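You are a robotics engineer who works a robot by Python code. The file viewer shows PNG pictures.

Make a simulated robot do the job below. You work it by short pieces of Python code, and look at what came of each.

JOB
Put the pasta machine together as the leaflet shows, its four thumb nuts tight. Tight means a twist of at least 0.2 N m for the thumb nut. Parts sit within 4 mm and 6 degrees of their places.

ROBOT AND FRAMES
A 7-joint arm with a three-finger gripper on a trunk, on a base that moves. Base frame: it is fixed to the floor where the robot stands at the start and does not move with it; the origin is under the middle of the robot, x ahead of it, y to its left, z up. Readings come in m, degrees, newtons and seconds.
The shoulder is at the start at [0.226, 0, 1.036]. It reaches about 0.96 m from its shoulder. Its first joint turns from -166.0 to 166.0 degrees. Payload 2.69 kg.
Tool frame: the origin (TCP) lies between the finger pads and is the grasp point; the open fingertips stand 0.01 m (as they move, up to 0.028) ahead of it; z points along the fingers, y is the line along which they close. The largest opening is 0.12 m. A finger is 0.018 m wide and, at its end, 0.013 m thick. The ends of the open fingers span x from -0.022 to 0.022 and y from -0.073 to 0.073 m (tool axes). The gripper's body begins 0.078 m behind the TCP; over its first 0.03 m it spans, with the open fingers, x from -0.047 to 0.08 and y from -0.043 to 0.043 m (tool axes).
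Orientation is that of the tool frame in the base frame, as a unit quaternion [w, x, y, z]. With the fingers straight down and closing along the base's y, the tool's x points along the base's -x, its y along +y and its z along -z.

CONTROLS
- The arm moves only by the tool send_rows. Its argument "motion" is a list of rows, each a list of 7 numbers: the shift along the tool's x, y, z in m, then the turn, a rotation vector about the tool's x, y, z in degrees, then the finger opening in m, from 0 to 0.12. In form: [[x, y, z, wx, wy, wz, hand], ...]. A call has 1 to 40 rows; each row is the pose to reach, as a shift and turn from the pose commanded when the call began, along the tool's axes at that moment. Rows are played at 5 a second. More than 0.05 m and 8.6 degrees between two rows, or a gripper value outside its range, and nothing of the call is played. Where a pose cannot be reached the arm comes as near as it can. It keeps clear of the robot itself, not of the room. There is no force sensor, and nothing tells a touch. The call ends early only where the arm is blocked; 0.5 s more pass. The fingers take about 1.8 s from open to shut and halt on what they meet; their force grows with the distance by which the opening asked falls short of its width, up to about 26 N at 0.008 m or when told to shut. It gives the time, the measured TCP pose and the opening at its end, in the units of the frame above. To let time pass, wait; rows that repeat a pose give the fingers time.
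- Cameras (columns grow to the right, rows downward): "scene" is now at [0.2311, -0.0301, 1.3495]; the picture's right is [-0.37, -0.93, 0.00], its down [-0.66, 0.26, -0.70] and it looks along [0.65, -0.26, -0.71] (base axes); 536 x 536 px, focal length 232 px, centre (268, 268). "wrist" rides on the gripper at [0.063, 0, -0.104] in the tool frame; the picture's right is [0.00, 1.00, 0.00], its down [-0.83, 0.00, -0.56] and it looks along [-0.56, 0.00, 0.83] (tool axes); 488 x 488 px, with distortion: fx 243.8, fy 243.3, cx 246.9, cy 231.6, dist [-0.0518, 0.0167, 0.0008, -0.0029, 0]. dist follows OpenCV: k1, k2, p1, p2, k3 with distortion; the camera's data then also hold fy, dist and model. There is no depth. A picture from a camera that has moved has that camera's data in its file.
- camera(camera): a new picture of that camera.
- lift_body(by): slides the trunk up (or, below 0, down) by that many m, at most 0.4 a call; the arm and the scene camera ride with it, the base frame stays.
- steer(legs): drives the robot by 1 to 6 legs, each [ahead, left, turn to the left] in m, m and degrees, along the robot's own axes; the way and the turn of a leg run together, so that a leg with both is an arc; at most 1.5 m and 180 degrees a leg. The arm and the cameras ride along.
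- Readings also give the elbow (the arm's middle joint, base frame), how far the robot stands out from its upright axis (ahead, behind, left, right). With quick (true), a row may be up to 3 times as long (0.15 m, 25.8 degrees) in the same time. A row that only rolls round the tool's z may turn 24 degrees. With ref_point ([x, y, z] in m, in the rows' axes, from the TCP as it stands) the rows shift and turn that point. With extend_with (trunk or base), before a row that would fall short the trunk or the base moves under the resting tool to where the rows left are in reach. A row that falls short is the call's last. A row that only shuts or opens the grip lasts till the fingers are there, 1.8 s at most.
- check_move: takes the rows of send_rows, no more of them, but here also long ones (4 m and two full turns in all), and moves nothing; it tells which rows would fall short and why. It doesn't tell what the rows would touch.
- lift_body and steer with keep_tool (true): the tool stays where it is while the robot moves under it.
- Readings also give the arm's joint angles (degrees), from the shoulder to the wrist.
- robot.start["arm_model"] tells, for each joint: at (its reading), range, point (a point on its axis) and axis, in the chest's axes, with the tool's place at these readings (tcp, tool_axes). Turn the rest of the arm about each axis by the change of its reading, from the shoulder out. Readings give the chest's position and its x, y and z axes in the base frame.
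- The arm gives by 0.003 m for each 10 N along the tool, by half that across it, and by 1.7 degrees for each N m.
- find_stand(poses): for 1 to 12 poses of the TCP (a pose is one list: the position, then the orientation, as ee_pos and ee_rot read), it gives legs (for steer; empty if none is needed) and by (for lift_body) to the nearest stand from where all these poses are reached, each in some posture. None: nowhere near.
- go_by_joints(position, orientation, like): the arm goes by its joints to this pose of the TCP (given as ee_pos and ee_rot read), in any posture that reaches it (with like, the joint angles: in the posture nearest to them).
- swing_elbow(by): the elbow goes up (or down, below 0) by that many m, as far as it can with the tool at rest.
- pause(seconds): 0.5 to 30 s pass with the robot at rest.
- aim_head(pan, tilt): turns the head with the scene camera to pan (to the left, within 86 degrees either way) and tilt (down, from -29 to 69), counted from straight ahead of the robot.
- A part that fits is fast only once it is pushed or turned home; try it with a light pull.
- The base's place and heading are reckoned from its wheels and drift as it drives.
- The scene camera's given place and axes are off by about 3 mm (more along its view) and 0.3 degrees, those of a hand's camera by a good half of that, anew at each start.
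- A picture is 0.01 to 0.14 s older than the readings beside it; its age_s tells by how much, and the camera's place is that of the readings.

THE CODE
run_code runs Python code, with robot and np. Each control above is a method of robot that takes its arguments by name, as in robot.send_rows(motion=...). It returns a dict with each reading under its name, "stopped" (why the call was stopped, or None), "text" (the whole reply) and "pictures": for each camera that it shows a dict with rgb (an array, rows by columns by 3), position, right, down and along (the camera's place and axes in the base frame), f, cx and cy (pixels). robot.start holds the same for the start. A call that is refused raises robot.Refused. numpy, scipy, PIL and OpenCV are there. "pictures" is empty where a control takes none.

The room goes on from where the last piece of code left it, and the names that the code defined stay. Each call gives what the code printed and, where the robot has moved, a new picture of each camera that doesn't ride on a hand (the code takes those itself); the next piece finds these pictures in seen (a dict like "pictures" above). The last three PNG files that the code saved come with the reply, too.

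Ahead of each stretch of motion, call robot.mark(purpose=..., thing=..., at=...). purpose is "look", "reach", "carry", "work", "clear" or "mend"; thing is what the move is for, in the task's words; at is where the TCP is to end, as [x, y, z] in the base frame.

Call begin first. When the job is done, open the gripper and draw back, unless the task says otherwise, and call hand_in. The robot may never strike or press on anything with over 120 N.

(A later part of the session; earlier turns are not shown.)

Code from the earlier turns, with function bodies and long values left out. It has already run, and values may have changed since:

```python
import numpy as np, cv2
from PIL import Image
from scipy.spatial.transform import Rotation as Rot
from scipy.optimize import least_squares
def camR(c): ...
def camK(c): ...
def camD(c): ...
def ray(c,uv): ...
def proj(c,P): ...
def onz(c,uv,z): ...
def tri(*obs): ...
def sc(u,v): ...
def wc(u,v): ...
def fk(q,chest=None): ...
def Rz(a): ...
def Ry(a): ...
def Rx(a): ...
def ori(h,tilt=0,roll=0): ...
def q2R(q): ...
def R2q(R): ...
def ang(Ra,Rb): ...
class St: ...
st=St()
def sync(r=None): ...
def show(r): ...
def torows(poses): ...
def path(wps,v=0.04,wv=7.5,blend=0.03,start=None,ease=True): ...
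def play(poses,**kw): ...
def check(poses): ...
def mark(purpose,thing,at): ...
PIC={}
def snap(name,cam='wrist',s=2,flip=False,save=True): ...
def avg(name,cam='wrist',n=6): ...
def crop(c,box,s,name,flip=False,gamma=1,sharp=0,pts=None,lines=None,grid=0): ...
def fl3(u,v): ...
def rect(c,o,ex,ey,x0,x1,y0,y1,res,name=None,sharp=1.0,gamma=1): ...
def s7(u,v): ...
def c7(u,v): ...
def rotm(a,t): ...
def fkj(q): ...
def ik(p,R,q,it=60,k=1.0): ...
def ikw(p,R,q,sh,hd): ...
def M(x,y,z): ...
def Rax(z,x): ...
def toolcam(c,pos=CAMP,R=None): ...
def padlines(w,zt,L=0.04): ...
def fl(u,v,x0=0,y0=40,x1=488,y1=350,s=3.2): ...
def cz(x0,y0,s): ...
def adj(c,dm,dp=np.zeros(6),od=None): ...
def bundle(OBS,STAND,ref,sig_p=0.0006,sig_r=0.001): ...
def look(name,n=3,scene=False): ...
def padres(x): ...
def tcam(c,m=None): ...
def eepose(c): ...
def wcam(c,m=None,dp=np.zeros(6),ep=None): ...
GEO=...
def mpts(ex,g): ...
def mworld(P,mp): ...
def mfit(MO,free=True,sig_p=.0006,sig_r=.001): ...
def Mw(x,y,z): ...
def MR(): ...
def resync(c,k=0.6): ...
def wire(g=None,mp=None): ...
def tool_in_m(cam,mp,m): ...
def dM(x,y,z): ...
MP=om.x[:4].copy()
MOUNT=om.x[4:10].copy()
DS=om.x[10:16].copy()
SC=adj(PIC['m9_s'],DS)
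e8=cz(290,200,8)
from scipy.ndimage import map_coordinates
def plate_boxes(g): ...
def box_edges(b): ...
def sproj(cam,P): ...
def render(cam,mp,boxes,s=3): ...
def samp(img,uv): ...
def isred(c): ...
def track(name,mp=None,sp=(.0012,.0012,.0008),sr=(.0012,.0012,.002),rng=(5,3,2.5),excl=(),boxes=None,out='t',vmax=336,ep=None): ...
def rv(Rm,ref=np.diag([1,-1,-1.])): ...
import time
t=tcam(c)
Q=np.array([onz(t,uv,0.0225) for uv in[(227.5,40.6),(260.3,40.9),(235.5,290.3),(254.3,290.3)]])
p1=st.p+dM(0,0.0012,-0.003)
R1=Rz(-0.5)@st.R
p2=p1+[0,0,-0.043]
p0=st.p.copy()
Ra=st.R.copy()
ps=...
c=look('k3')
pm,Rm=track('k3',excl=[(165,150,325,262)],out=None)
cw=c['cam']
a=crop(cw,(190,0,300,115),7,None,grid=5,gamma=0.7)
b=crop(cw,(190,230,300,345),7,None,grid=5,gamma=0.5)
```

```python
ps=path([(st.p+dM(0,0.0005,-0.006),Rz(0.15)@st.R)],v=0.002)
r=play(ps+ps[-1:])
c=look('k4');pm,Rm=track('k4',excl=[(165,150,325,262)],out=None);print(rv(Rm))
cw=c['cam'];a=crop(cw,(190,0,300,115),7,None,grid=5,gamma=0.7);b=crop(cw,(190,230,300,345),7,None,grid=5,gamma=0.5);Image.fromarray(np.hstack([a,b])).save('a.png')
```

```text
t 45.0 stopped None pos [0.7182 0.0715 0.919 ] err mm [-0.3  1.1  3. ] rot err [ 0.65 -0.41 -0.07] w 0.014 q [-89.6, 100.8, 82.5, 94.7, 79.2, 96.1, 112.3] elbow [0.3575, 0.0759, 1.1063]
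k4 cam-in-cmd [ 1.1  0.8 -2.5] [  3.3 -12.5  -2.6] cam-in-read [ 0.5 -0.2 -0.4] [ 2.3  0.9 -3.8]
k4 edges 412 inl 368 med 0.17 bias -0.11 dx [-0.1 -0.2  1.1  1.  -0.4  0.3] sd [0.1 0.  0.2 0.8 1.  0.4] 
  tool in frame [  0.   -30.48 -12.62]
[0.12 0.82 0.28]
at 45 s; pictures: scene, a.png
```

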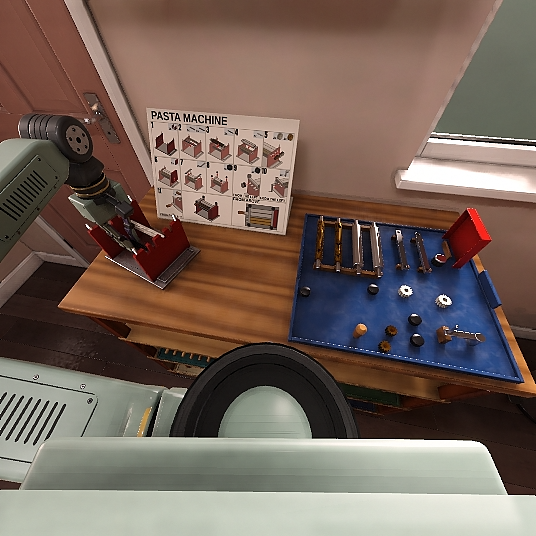

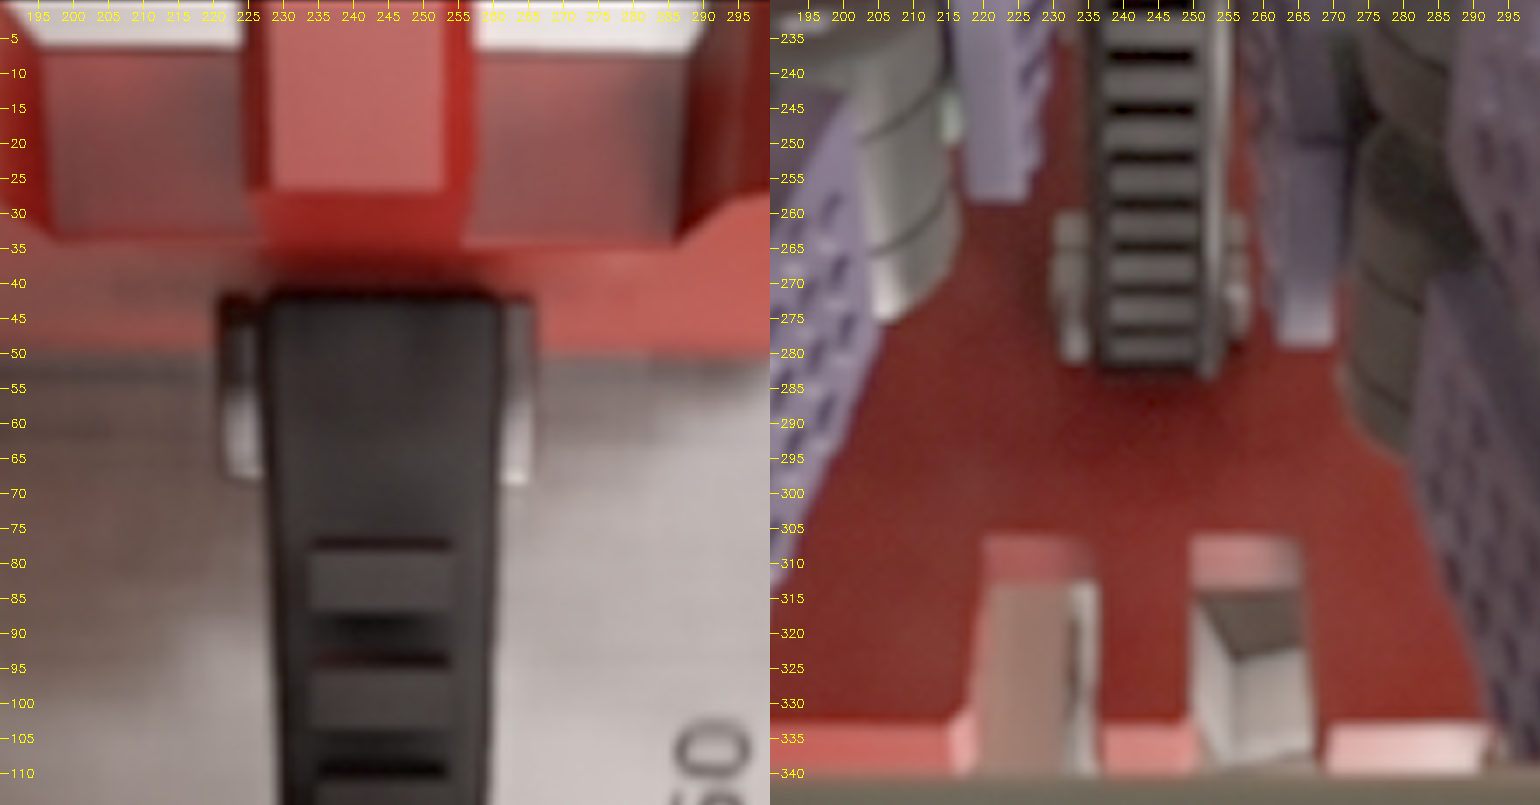

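```python
ps=path([(st.p+dM(0,0.0001,-0.008),None)],v=0.0025)
r=play(ps+ps[-1:])
c=look('k5');pm,Rm=track('k5',excl=[(165,150,325,262)],out=None);print(rv(Rm))
cw=c['cam'];a=crop(cw,(190,0,300,115),7,None,grid=5,gamma=0.7);b=crop(cw,(190,230,300,345),7,None,grid=5,gamma=0.5);Image.fromarray(np.hstack([a,b])).save('a.png')
```

```text
t 46.2 stopped None pos [0.7196 0.0721 0.9124] err mm [1.  1.8 4.4] rot err [ 0.65 -0.41  0.03] w 0.014 q [-89.6, 100.2, 83.0, 95.1, 79.8, 95.6, 112.0] elbow [0.3582, 0.0726, 1.1044]
k5 cam-in-cmd [ 1.8 -0.5 -3.8] [  2.9 -14.1  -5.5] cam-in-read [ 2.4 -0.6 -0.3] [ 1.8 -0.8 -5.1]
k5 edges 343 inl 313 med 0.16 bias -0.12 dx [-1.  -0.2  0.3  0.7 -0.3 -0.4] sd [0.1 0.  0.2 0.8 1.1 0.4] 
  tool in frame [  0.13 -30.22 -20.04]
[0.11 0.84 0.38]
at 46 s; pictures: scene, a.png
```

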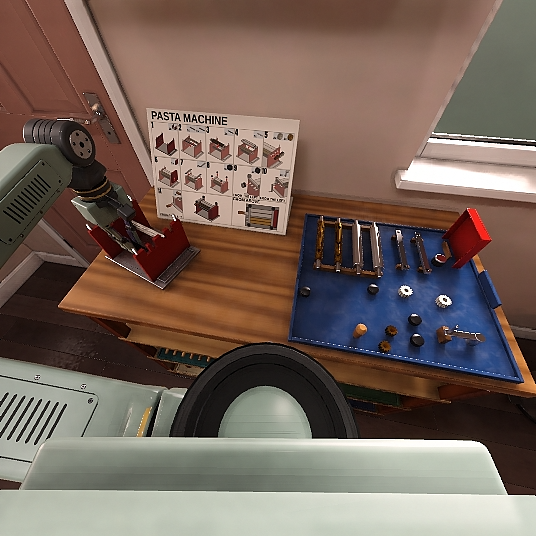

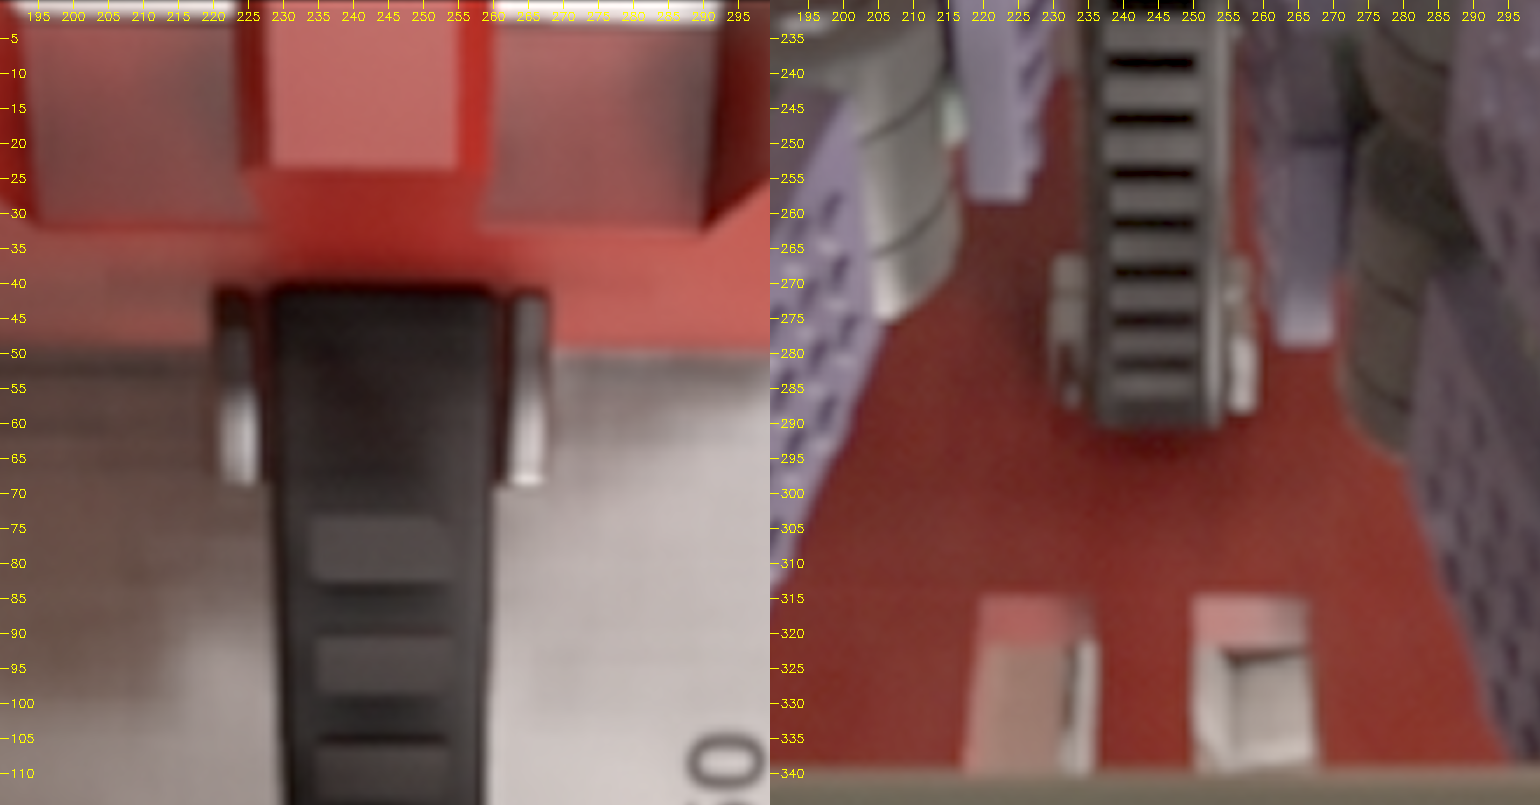

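```python
def boxl(b): 
    return [mworld(np.linspace(a,d,6),MP) for a,d in box_edges(b)[1]]
L=wire()+boxl((-.074,.074,.025-.007,.025+.007,-.053,-.042))
crop(PIC['k5']['cam'],(60,15,190,115),11,'a',grid=5,gamma=0.8)
crop(PIC['k5']['cam'],(60,15,190,115),11,'b',grid=5,gamma=0.8,lines=L)
crop(PIC['k5']['cam'],(0,0,488,350),3,'c',grid=10,gamma=0.8,lines=L)
```

```text
at 46 s; pictures: a.png, b.png, c.png
```

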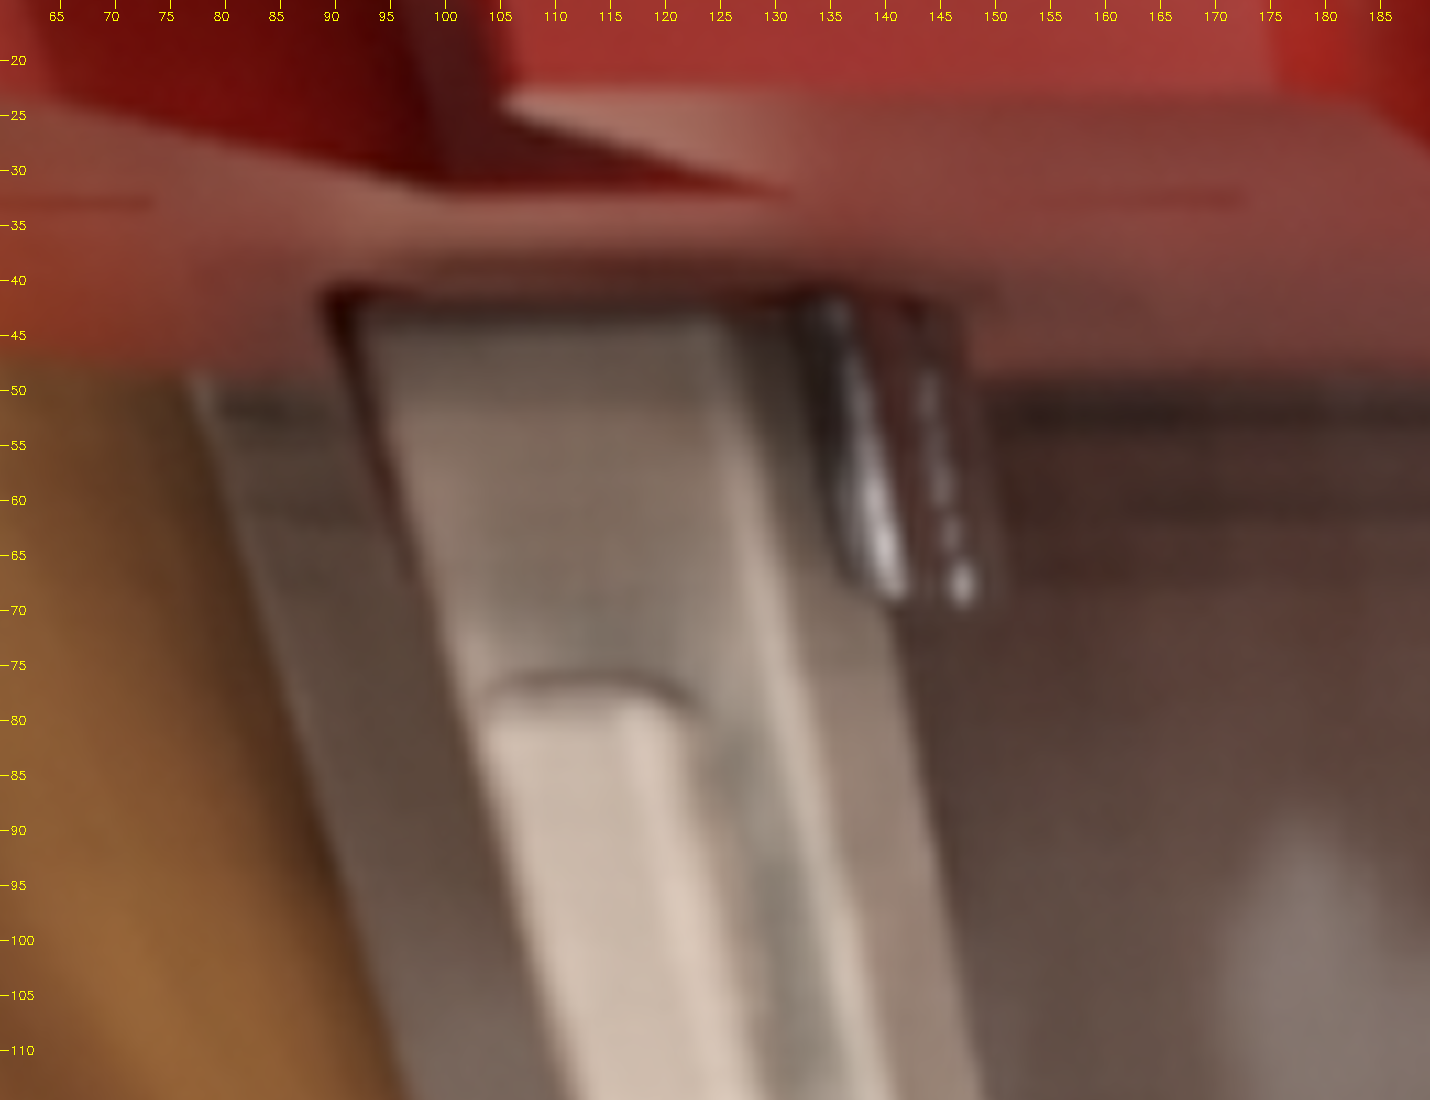

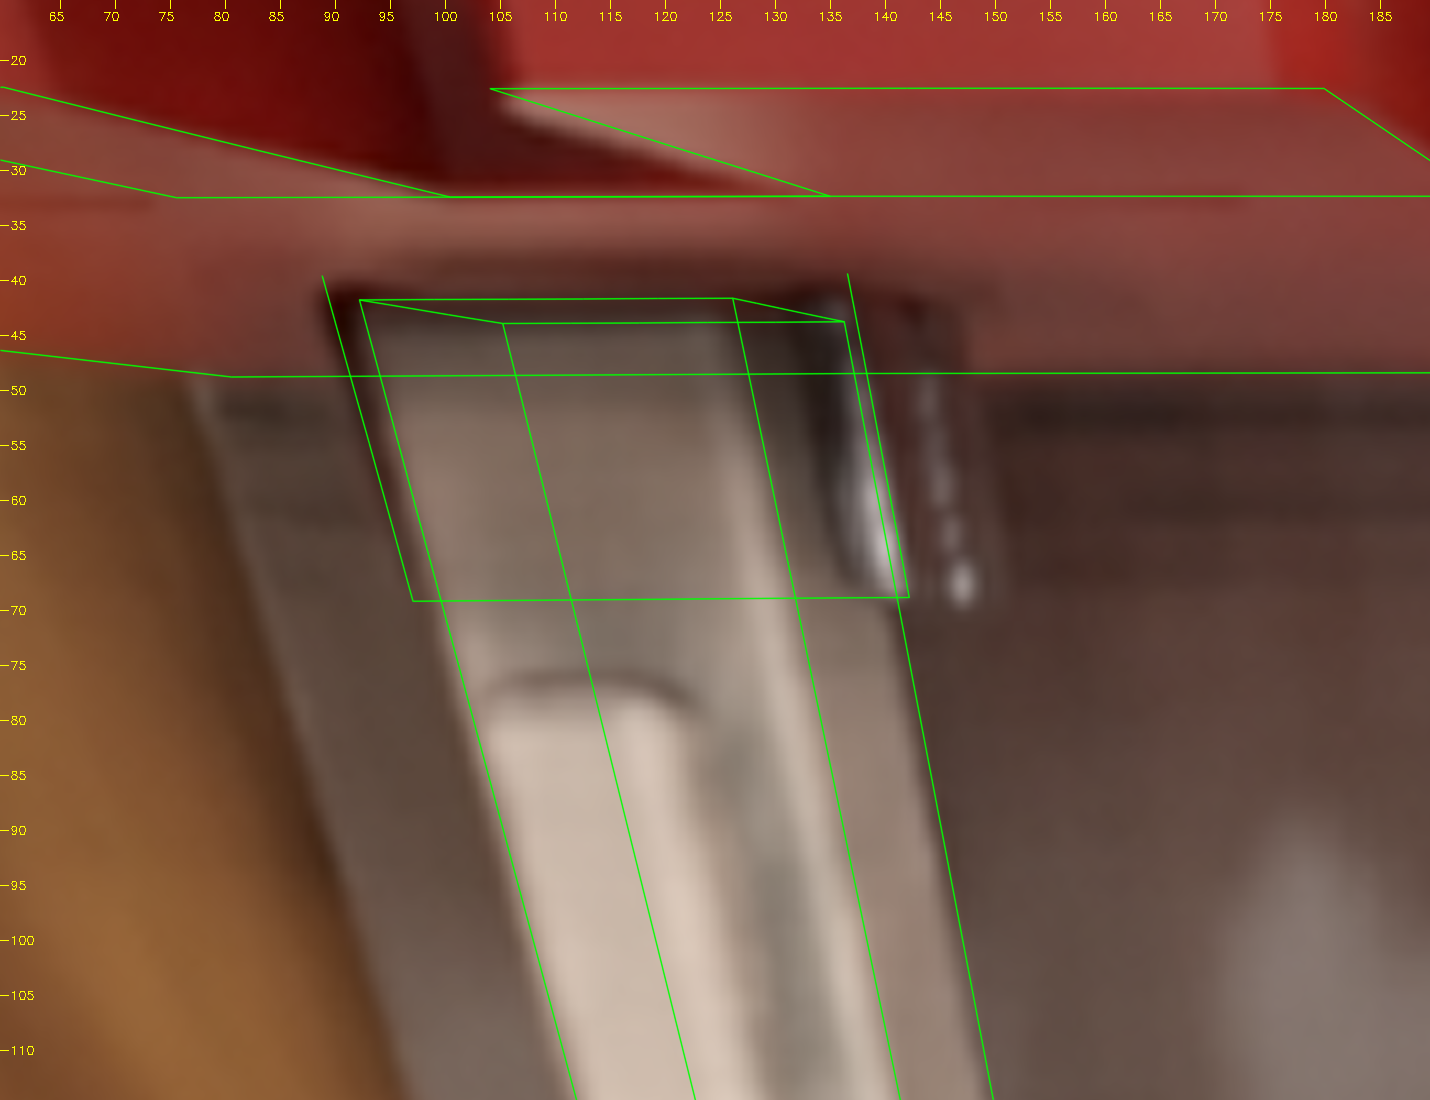

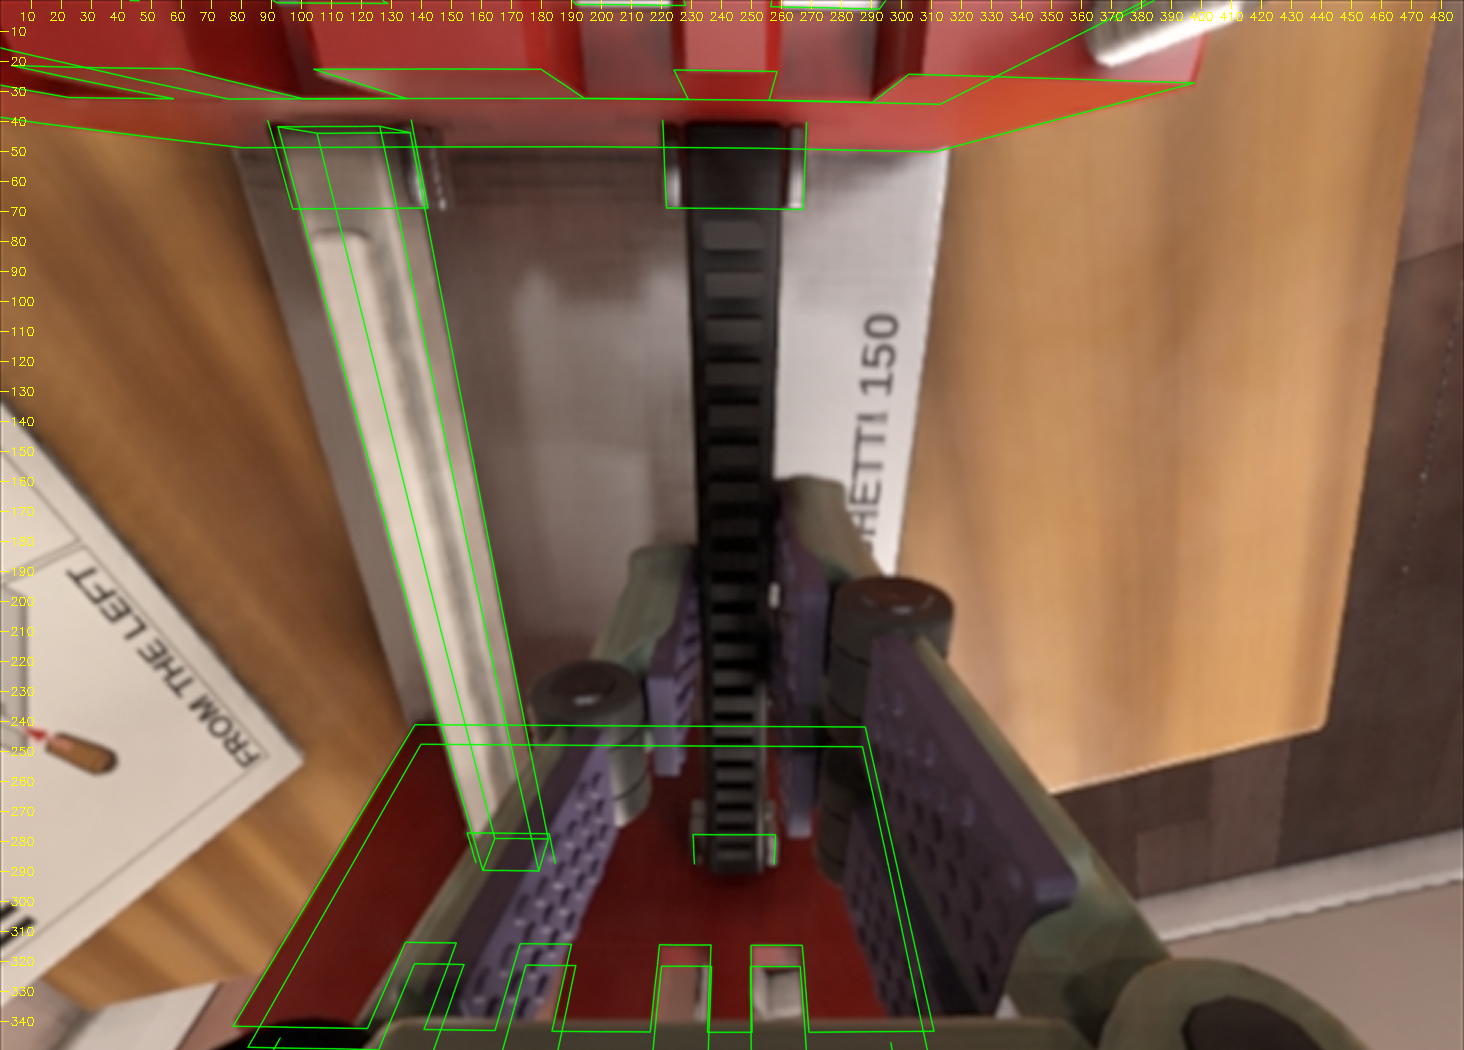

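```python
RACK={}
for n,a,b in(('c1',(218,540),(256,130)),('c2',(387,566),(396,146)),('r1',(551,590),(534,162)),('r2',(716,612),(676,180))):
    A_=onz(SC,e8(*a),0.850);B_=onz(SC,e8(*b),0.853);RACK[n]=((A_+B_)/2,np.degrees(np.arctan2(*(B_-A_)[1::-1])));print(n,RACK[n],np.linalg.norm(A_-B_))
mark('clear','comb',st.p+[0,0,0.1])
p0=st.p+[0,0,0.003]
r=play([(p0,st.R,0.0),(p0,st.R,0.028)])
st.p=st.p+[0.0,0.001,0]
pre=np.r_[RACK['c1'][0][:2],0.915];Rp=ori(-10)
mark('reach','cutter',np.r_[pre[:2],0.872])
ps=path([(st.p+[0,0,0.105],None,0.028,0.035),(pre+[0.0,0.06,0.08],Rp,0.04,0.048),(pre,Rp,0.04,0.03)],blend=0.05)
r=play(ps+ps[-1:])
c=look('cu1');crop(c,(60,0,430,350),4,'a',grid=10,gamma=0.9)
```

```text
c1 (array([ 0.7738, -0.4244,  0.8515]), np.float64(-10.5594402236931)) 0.19642930127248467
c2 (array([ 0.7645, -0.4772,  0.8515]), np.float64(-10.219980948255076)) 0.19754445022121453
r1 (array([ 0.7557, -0.5279,  0.8515]), np.float64(-10.19967455172167)) 0.19800733726780667
r2 (array([ 0.7469, -0.5786,  0.8515]), np.float64(-10.53060780405116)) 0.1967833831081319
t 46.9 stopped None pos [0.7185 0.0719 0.9117] err mm [-0.1  1.6  0.7] rot err [ 0.16 -0.04  0.03] w 0.0285 q [-89.4, 100.2, 83.2, 94.7, 79.5, 95.9, 112.2] elbow [0.3595, 0.0754, 1.1033]
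t 50.8 stopped None pos [ 0.7727 -0.4257  0.9156] err mm [-1.1 -1.3  0.6] rot err [-0.24 -0.09  0.24] w 0.0395 q [-36.7, 104.7, 83.9, 106.3, 74.3, 91.4, 119.2] elbow [0.621, -0.0969, 1.1324]
cu1 cam-in-cmd [ 1.  -2.5  1. ] [  1.1  -4.  -10.7] cam-in-read [-0.1 -1.2  1.5] [-2.7 -1.6 -6.4]
at 51 s; pictures: scene, a.png
```

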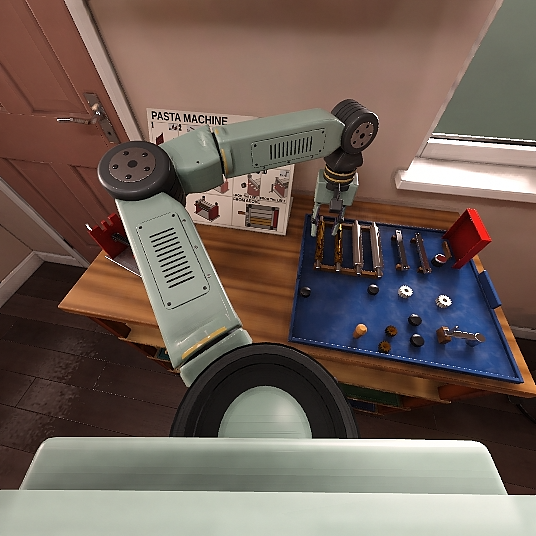

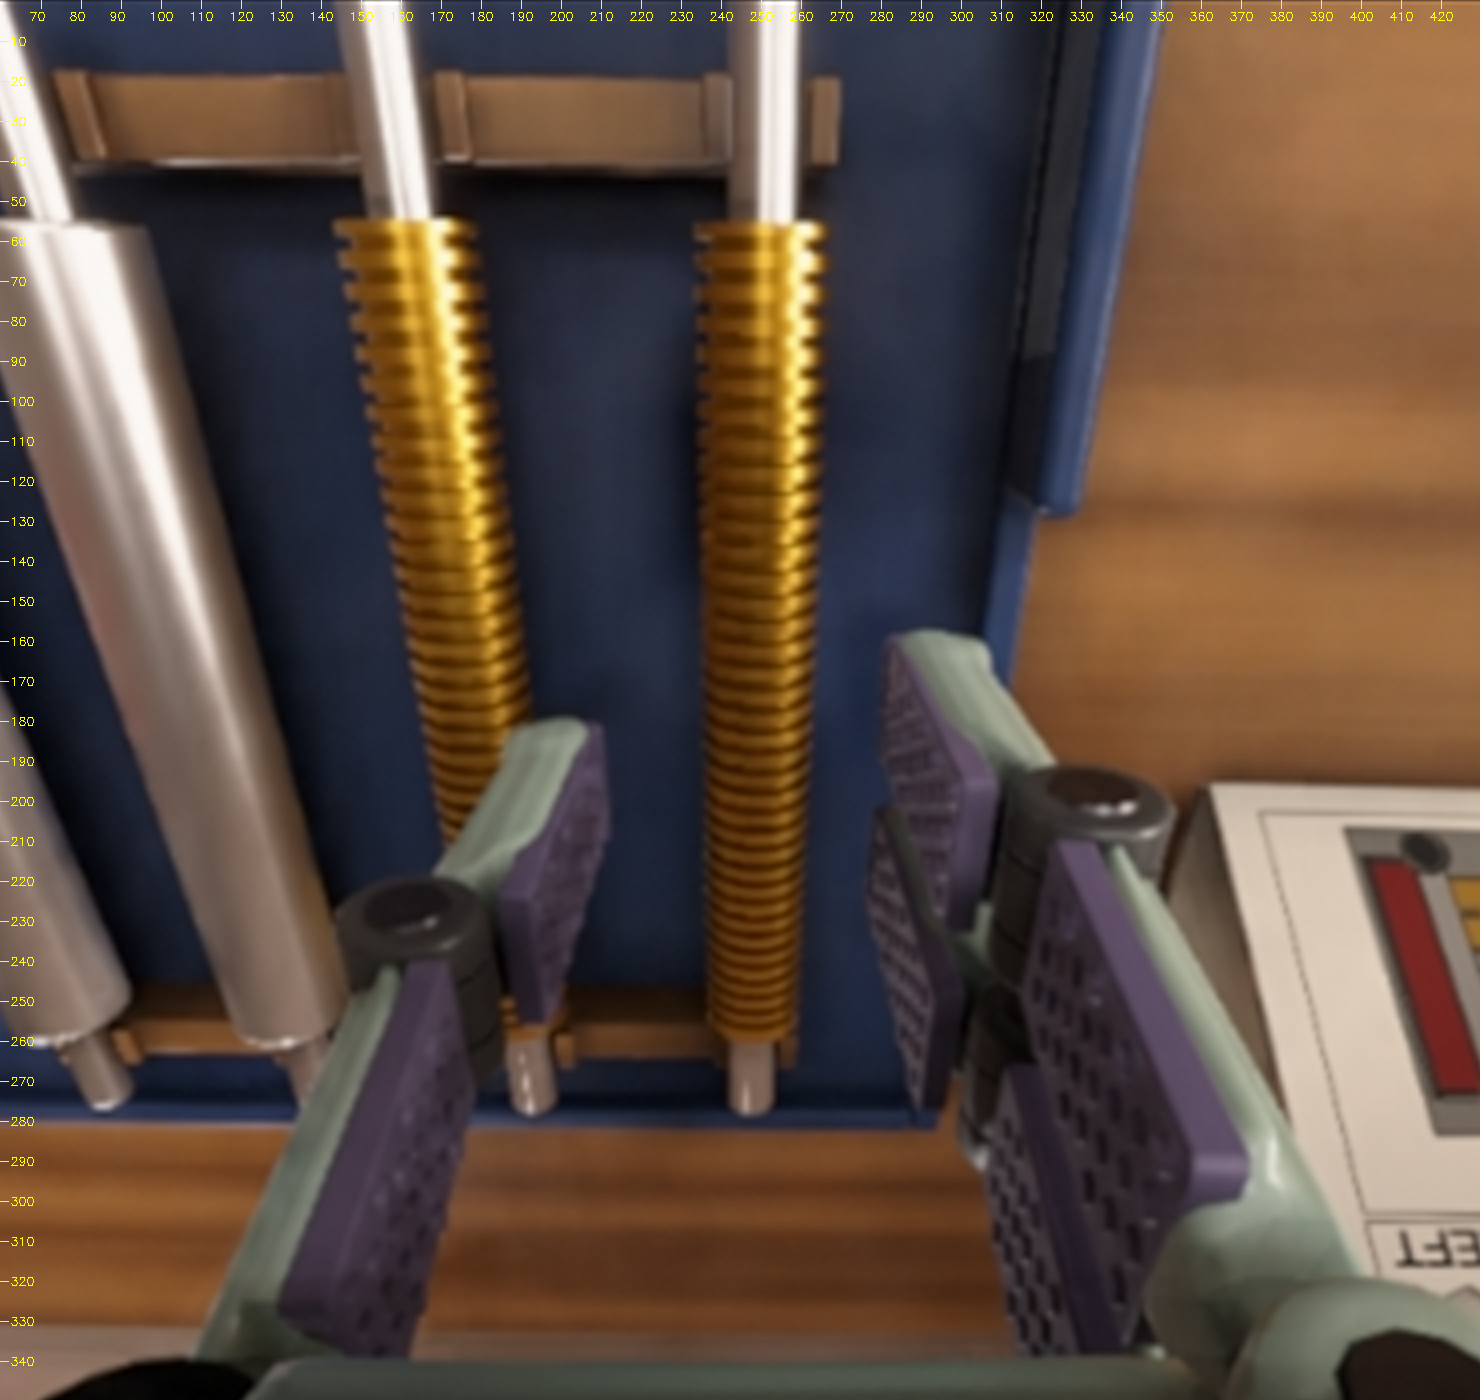

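```python
t=tcam(c);pe,Re=eepose(c);cw=wcam(c);print(pe)
S9=adj(PIC['m9_s'],DS)
print('far tip',tri((cw,(247.3,278.3)),(S9,e8(256,126))),tri((cw,(192.5,278.5)),(S9,e8(396,142))))
for z in(0.060,0.065,0.070):
    f=lambda uv,dz=0:onz(t,uv,z+dz)*1000
    print(z,'dia',(f((267,57))-f((233.3,57)))[1].round(1),'axle',(f((259.5,50))-f((241.7,50)))[1].round(1),'near',f((250.3,55.3),-0.01).round(1),'far',f((247.6,260),-0.01).round(1),'tip',f((247.3,278.3),-0.005).round(1),'c2',f((161,54.5)).round(1),'r1',(f((125.5,236))).round(1))
B=PIC['tray1'];crop(B,(190,250,340,345),9,'a',grid=5)
```

```text
[ 0.7728 -0.4255  0.915 ]
far tip (array([ 0.8603, -0.4387,  0.8644]), [0.6, 0.6]) (array([ 0.8759, -0.4985,  0.8412]), [1.6, 1.6])
0.06 dia 18.7 axle 9.7 near [71.1  3.8 50. ] far [-67.3   2.5  50. ] tip [-93.    2.4  55. ] c2 [ 72.  -45.3  60. ] r1 [-50.  -97.7  60. ]
0.065 dia 19.2 axle 10.0 near [71.3  3.9 55. ] far [-71.5   2.6  55. ] tip [-98.    2.4  60. ] c2 [ 72.3 -46.7  65. ] r1 [ -53.5 -100.7   65. ]
0.07 dia 19.8 axle 10.3 near [71.6  3.9 60. ] far [-75.8   2.6  60. ] tip [-102.9    2.4   65. ] c2 [ 72.6 -48.1  70. ] r1 [ -57.  -103.7   70. ]
at 51 s; pictures: a.png
```

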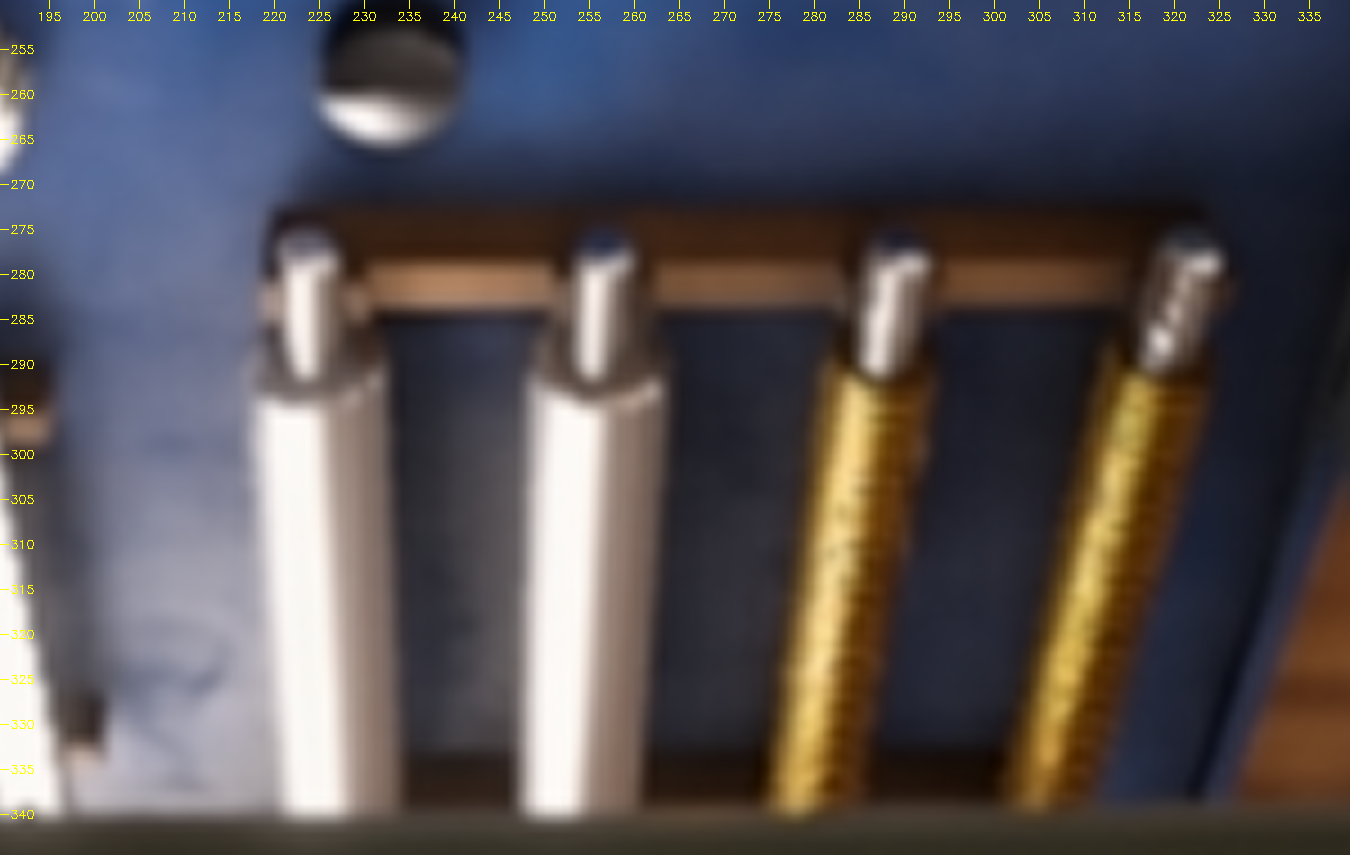

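```python
resync(c,0.7)
pg=pe+Re@np.array([-0.0021,0.0030,0]);pg[2]=0.865;Rg=Rax([0,0,-1],(Re@Rz(0.4))[:,0])
ps=path([(pg+[0,0,0.022],Rg,0.034),(pg,Rg,0.031,0.014)],v=0.025)
r=play(ps+ps[-1:]+[(pg,Rg,0.0)])
c=look('cu2');crop(c,(140,0,360,350),4,'a',grid=10,gamma=0.9)
```

```text
t 52.7 stopped None pos [ 0.777  -0.4236  0.8646] err mm [ 1.7 -0.7 -0.4] rot err [-0.19  0.48 -0.07] w 0.0194 q [-36.7, 101.0, 88.6, 107.4, 78.7, 88.1, 119.7] elbow [0.6256, -0.0949, 1.1061]
cu2 cam-in-cmd [-3.4  0.4 -0.7] [ 3.8  6.3 -5.1] cam-in-read [-0.9  0.3 -0.6] [-0.9 -1.3 -6.4]
at 53 s; pictures: scene, a.png
```

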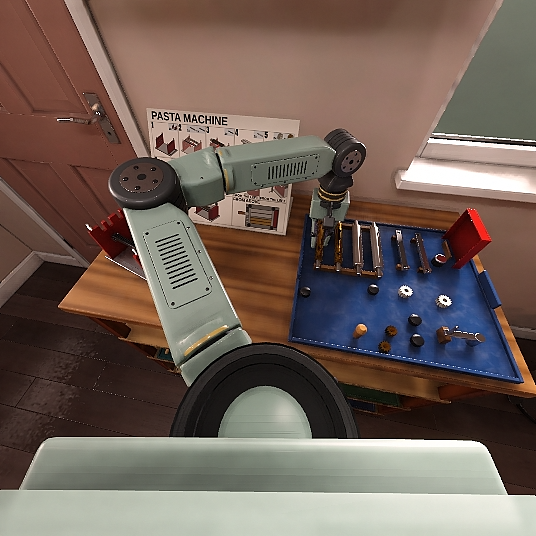

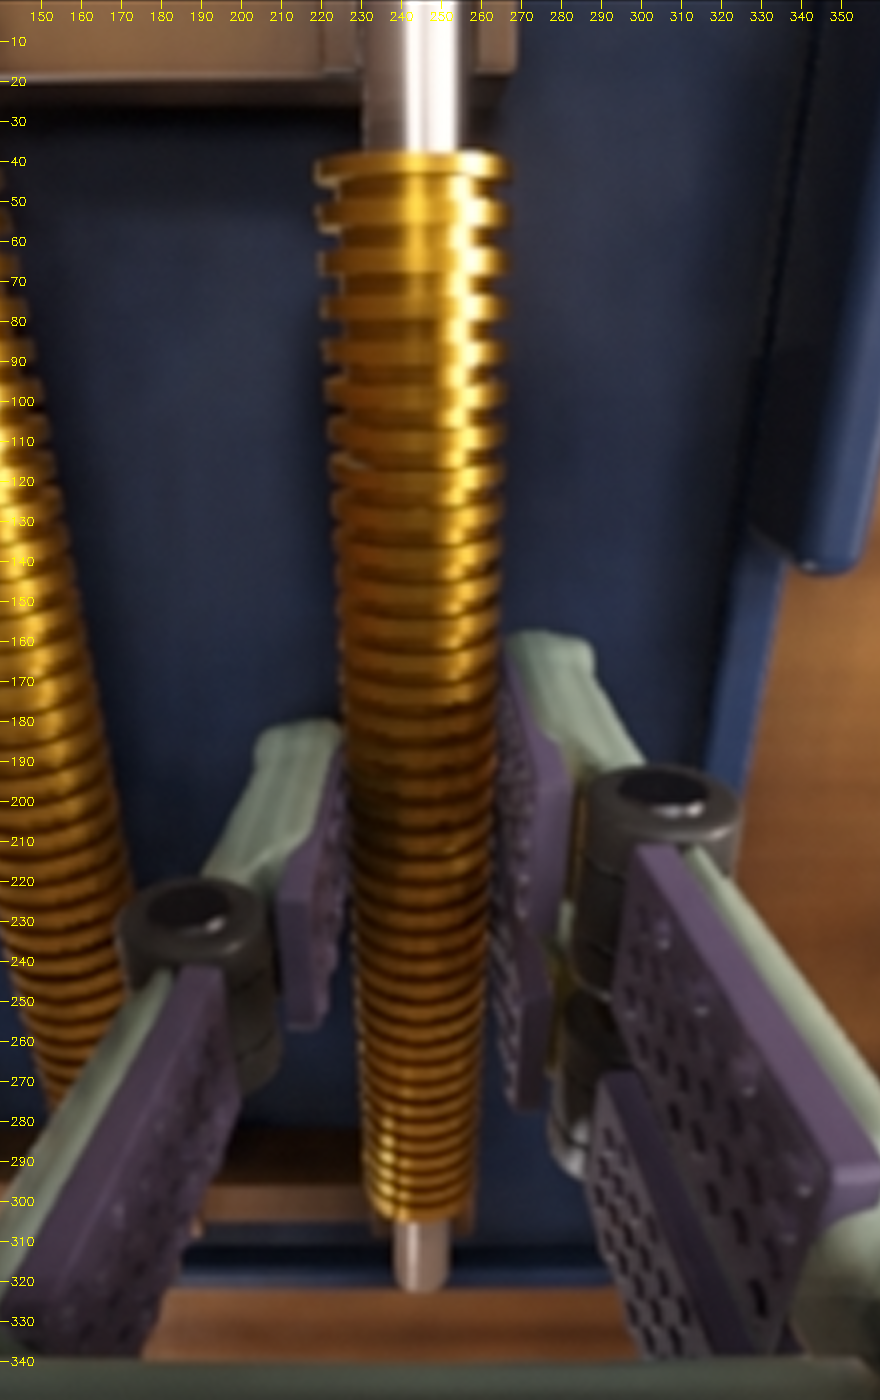

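```python
c1_,c2_=wcam(PIC['cu1']),wcam(PIC['cu2']);p2,R2=eepose(PIC['cu2'])
for n,a,b in(('far',(247.6,260),(244.6,305.3)),('tip',(247.3,278.3),(245,323))):
    P,e=tri((c1_,a),(c2_,b));print(n,P,e,R2.T@(P-p2)*1000)
t=tcam(c)
for z in(0.016,0.018,0.020):
    f=lambda uv,dz=0:onz(t,uv,z+dz)*1000
    print(z,'dia',(f((267.5,41))-f((218.3,41)))[1].round(1),'axle',(f((254.5,35))-f((230.3,35)))[1].round(1),'near',f((242.9,37.5),-0.01).round(1),'far',f((244.6,305.3),-0.01).round(1),'tip',f((245,323),-0.005).round(1))
Rt=ori(np.degrees(MP[3])+180)
tgt=Mw(0.0003,GEO['y3'],0.018+0.010+0.007)
mark('carry','cutter',Mw(0,GEO['y3'],0.002))
ps=path([(st.p+[0,0,0.115],None,None,0.03),(tgt+[0,-0.05,0.055],Rt,None,0.048),(tgt+[0,0,0.03],Rt,None,0.025),(tgt,Rt,None,0.012)],blend=0.05);print(len(ps))
r=play(ps+ps[-1:]*2)
c=look('cu3');pm,Rm=track('cu3',excl=[(165,150,325,262)]);print(rv(Rm))
a=crop(c,(190,0,300,115),7,None,grid=5,gamma=0.8);b=crop(c,(190,230,300,345),7,None,grid=5,gamma=0.7);Image.fromarray(np.hstack([a,b])).save('a.png')
```

```text
far [ 0.8426 -0.4346  0.8618] [0.4, 0.4] [-66.1072  -0.1097   2.7307]
tip [ 0.87   -0.4395  0.8553] [0.5, 0.5] [-93.9643   0.0162   9.0422]
0.016 dia 19.4 axle 9.4 near [74.2  0.4  6. ] far [-70.2   0.3   6. ] tip [-96.8   0.5  11. ]
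0.018 dia 19.7 axle 9.6 near [74.4  0.4  8. ] far [-72.6   0.3   8. ] tip [-99.6   0.5  13. ]
0.02 dia 20.0 axle 9.8 near [74.6  0.4 10. ] far [-75.    0.2  10. ] tip [-102.4    0.4   15. ]
19
t 57.0 stopped None pos [0.7306 0.0665 0.9701] err mm [3.8 0.7 2.1] rot err [-0.17  0.3  -0.24] w 0.0194 q [-86.5, 104.6, 79.8, 89.4, 75.1, 100.3, 113.7] elbow [0.3783, 0.068, 1.1328]
cu3 cam-in-cmd [-0.7 -4.1 -0.3] [-4.   5.6 -1.2] cam-in-read [ 2.3 -1.1  2.1] [-0.9  0.5 -5.4]
cu3 edges 491 inl 447 med 0.17 bias -0.02 dx [-0.9  0.5  0.7  0.8 -0.1 -0. ] sd [0.1 0.1 0.3 0.9 1.1 0.4] 
  tool in frame [ -0.94 -17.9   36.87]
[-0.22 -0.25 -0.26]
at 57 s; pictures: scene, t.png, a.png
```

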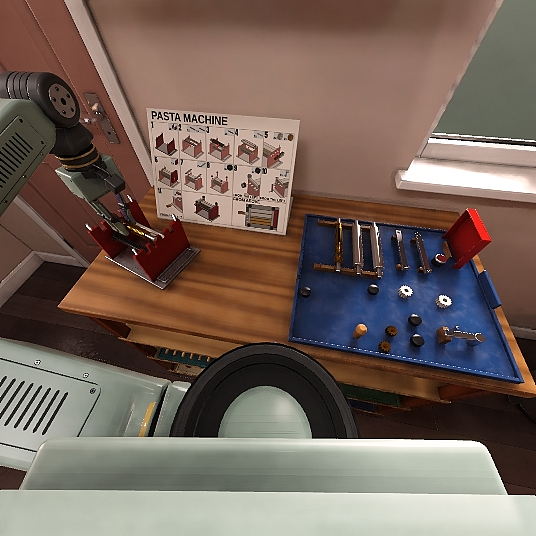

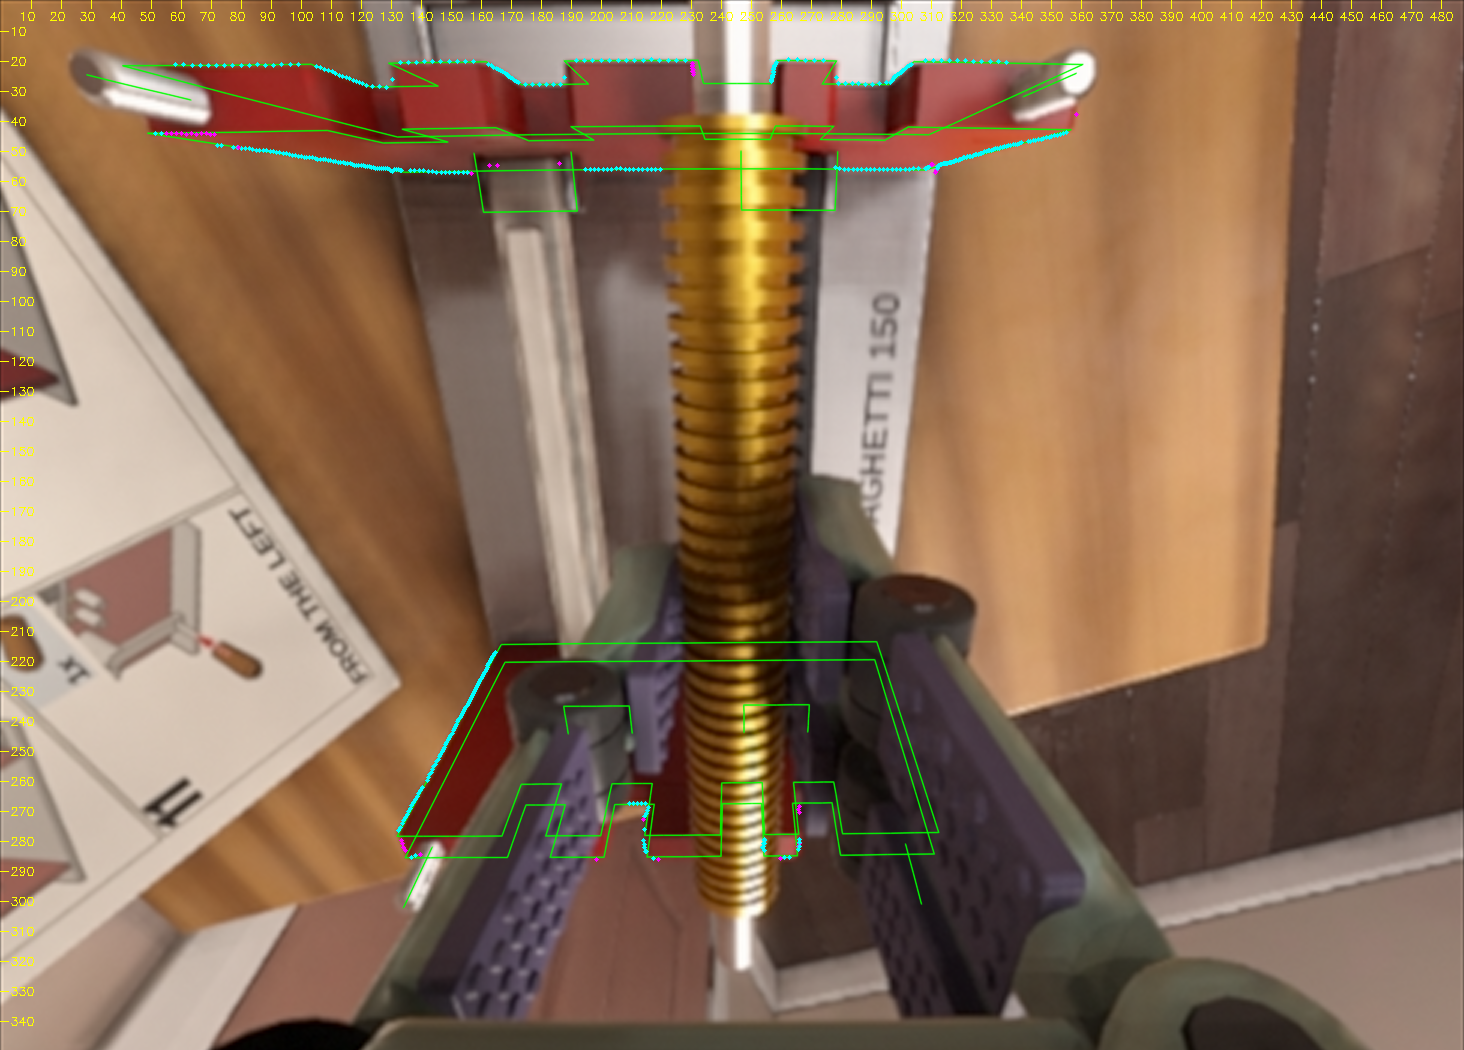

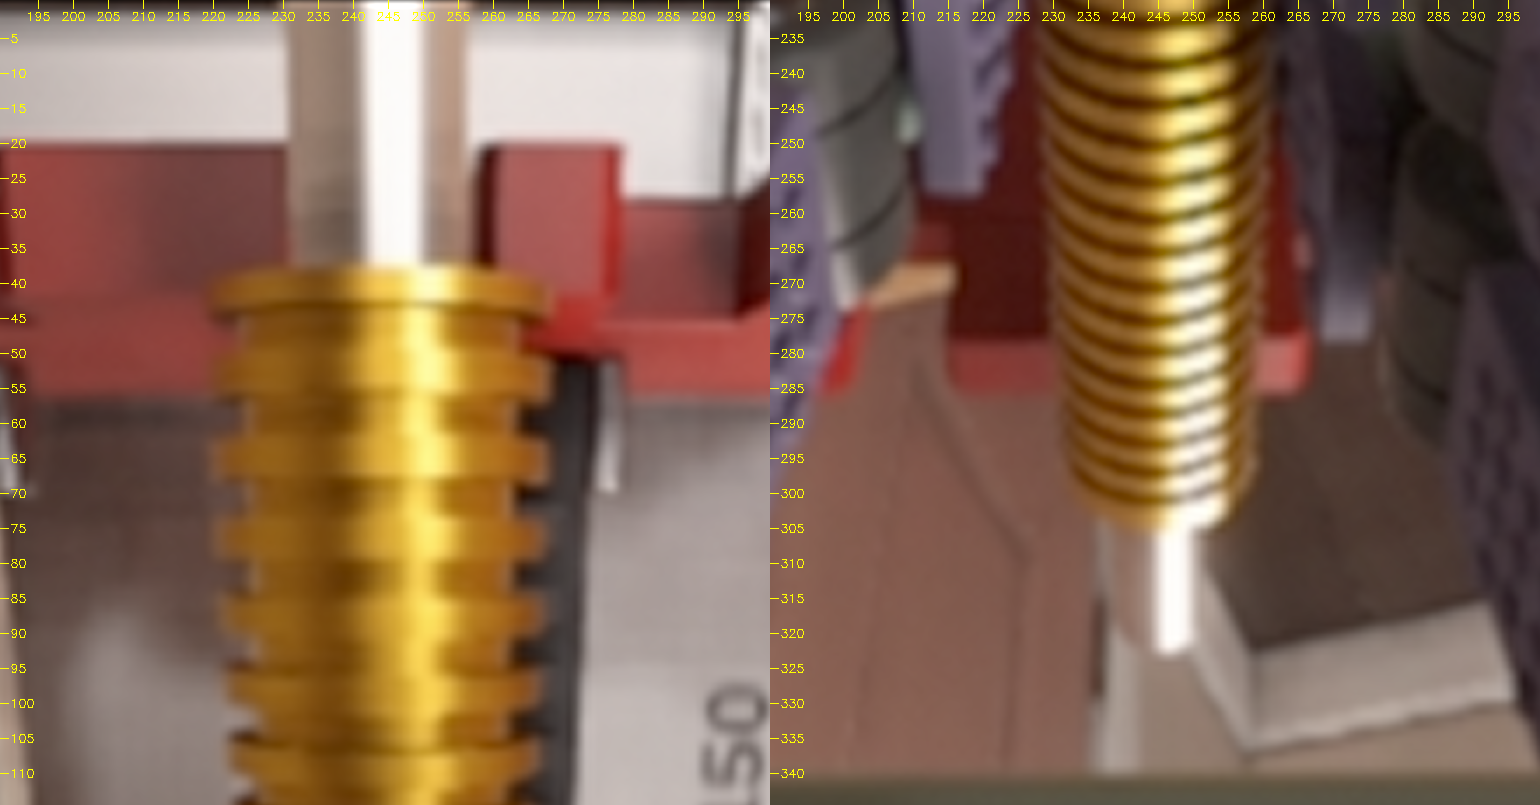

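```python
p1=st.p+dM(0,-0.0014,-0.004);R1=Rz(0.35)@st.R
ps=path([(p1,R1,None,0.003),(p1+[0,0,-0.012],R1,None,0.004),(p1+[0,0,-0.032],R1,None,0.006)],blend=0.001)
r=play(ps+ps[-1:])
c=look('cu4');pm,Rm=track('cu4',excl=[(165,150,325,262)],out=None);print(rv(Rm))
a=crop(c,(190,0,300,115),7,None,grid=5,gamma=0.8);b=crop(c,(190,230,300,345),7,None,grid=5,gamma=0.7);Image.fromarray(np.hstack([a,b])).save('a.png')
```

```text
t 59.2 stopped None pos [0.7276 0.0657 0.9369] err mm [ 2.  -0.8  4.9] rot err [-0.18  0.3  -0.08] w 0.0194 q [-87.2, 102.2, 82.0, 91.8, 77.3, 97.8, 112.6] elbow [0.3722, 0.0682, 1.1152]
cu4 cam-in-cmd [-1.7 -4.1 -4.1] [-3.3  4.4 -1.5] cam-in-read [-0.9 -1.8  1.1] [-0.3 -0.8 -2.9]
cu4 edges 495 inl 440 med 0.19 bias -0.12 dx [-0.5  0.7 -0.7  0.7  0.   0.4] sd [0.1 0.  0.2 0.8 1.  0.3] 
  tool in frame [ -0.8  -19.53   2.76]
[-0.2  -0.22  0.21]
at 59 s; pictures: scene, a.png
```

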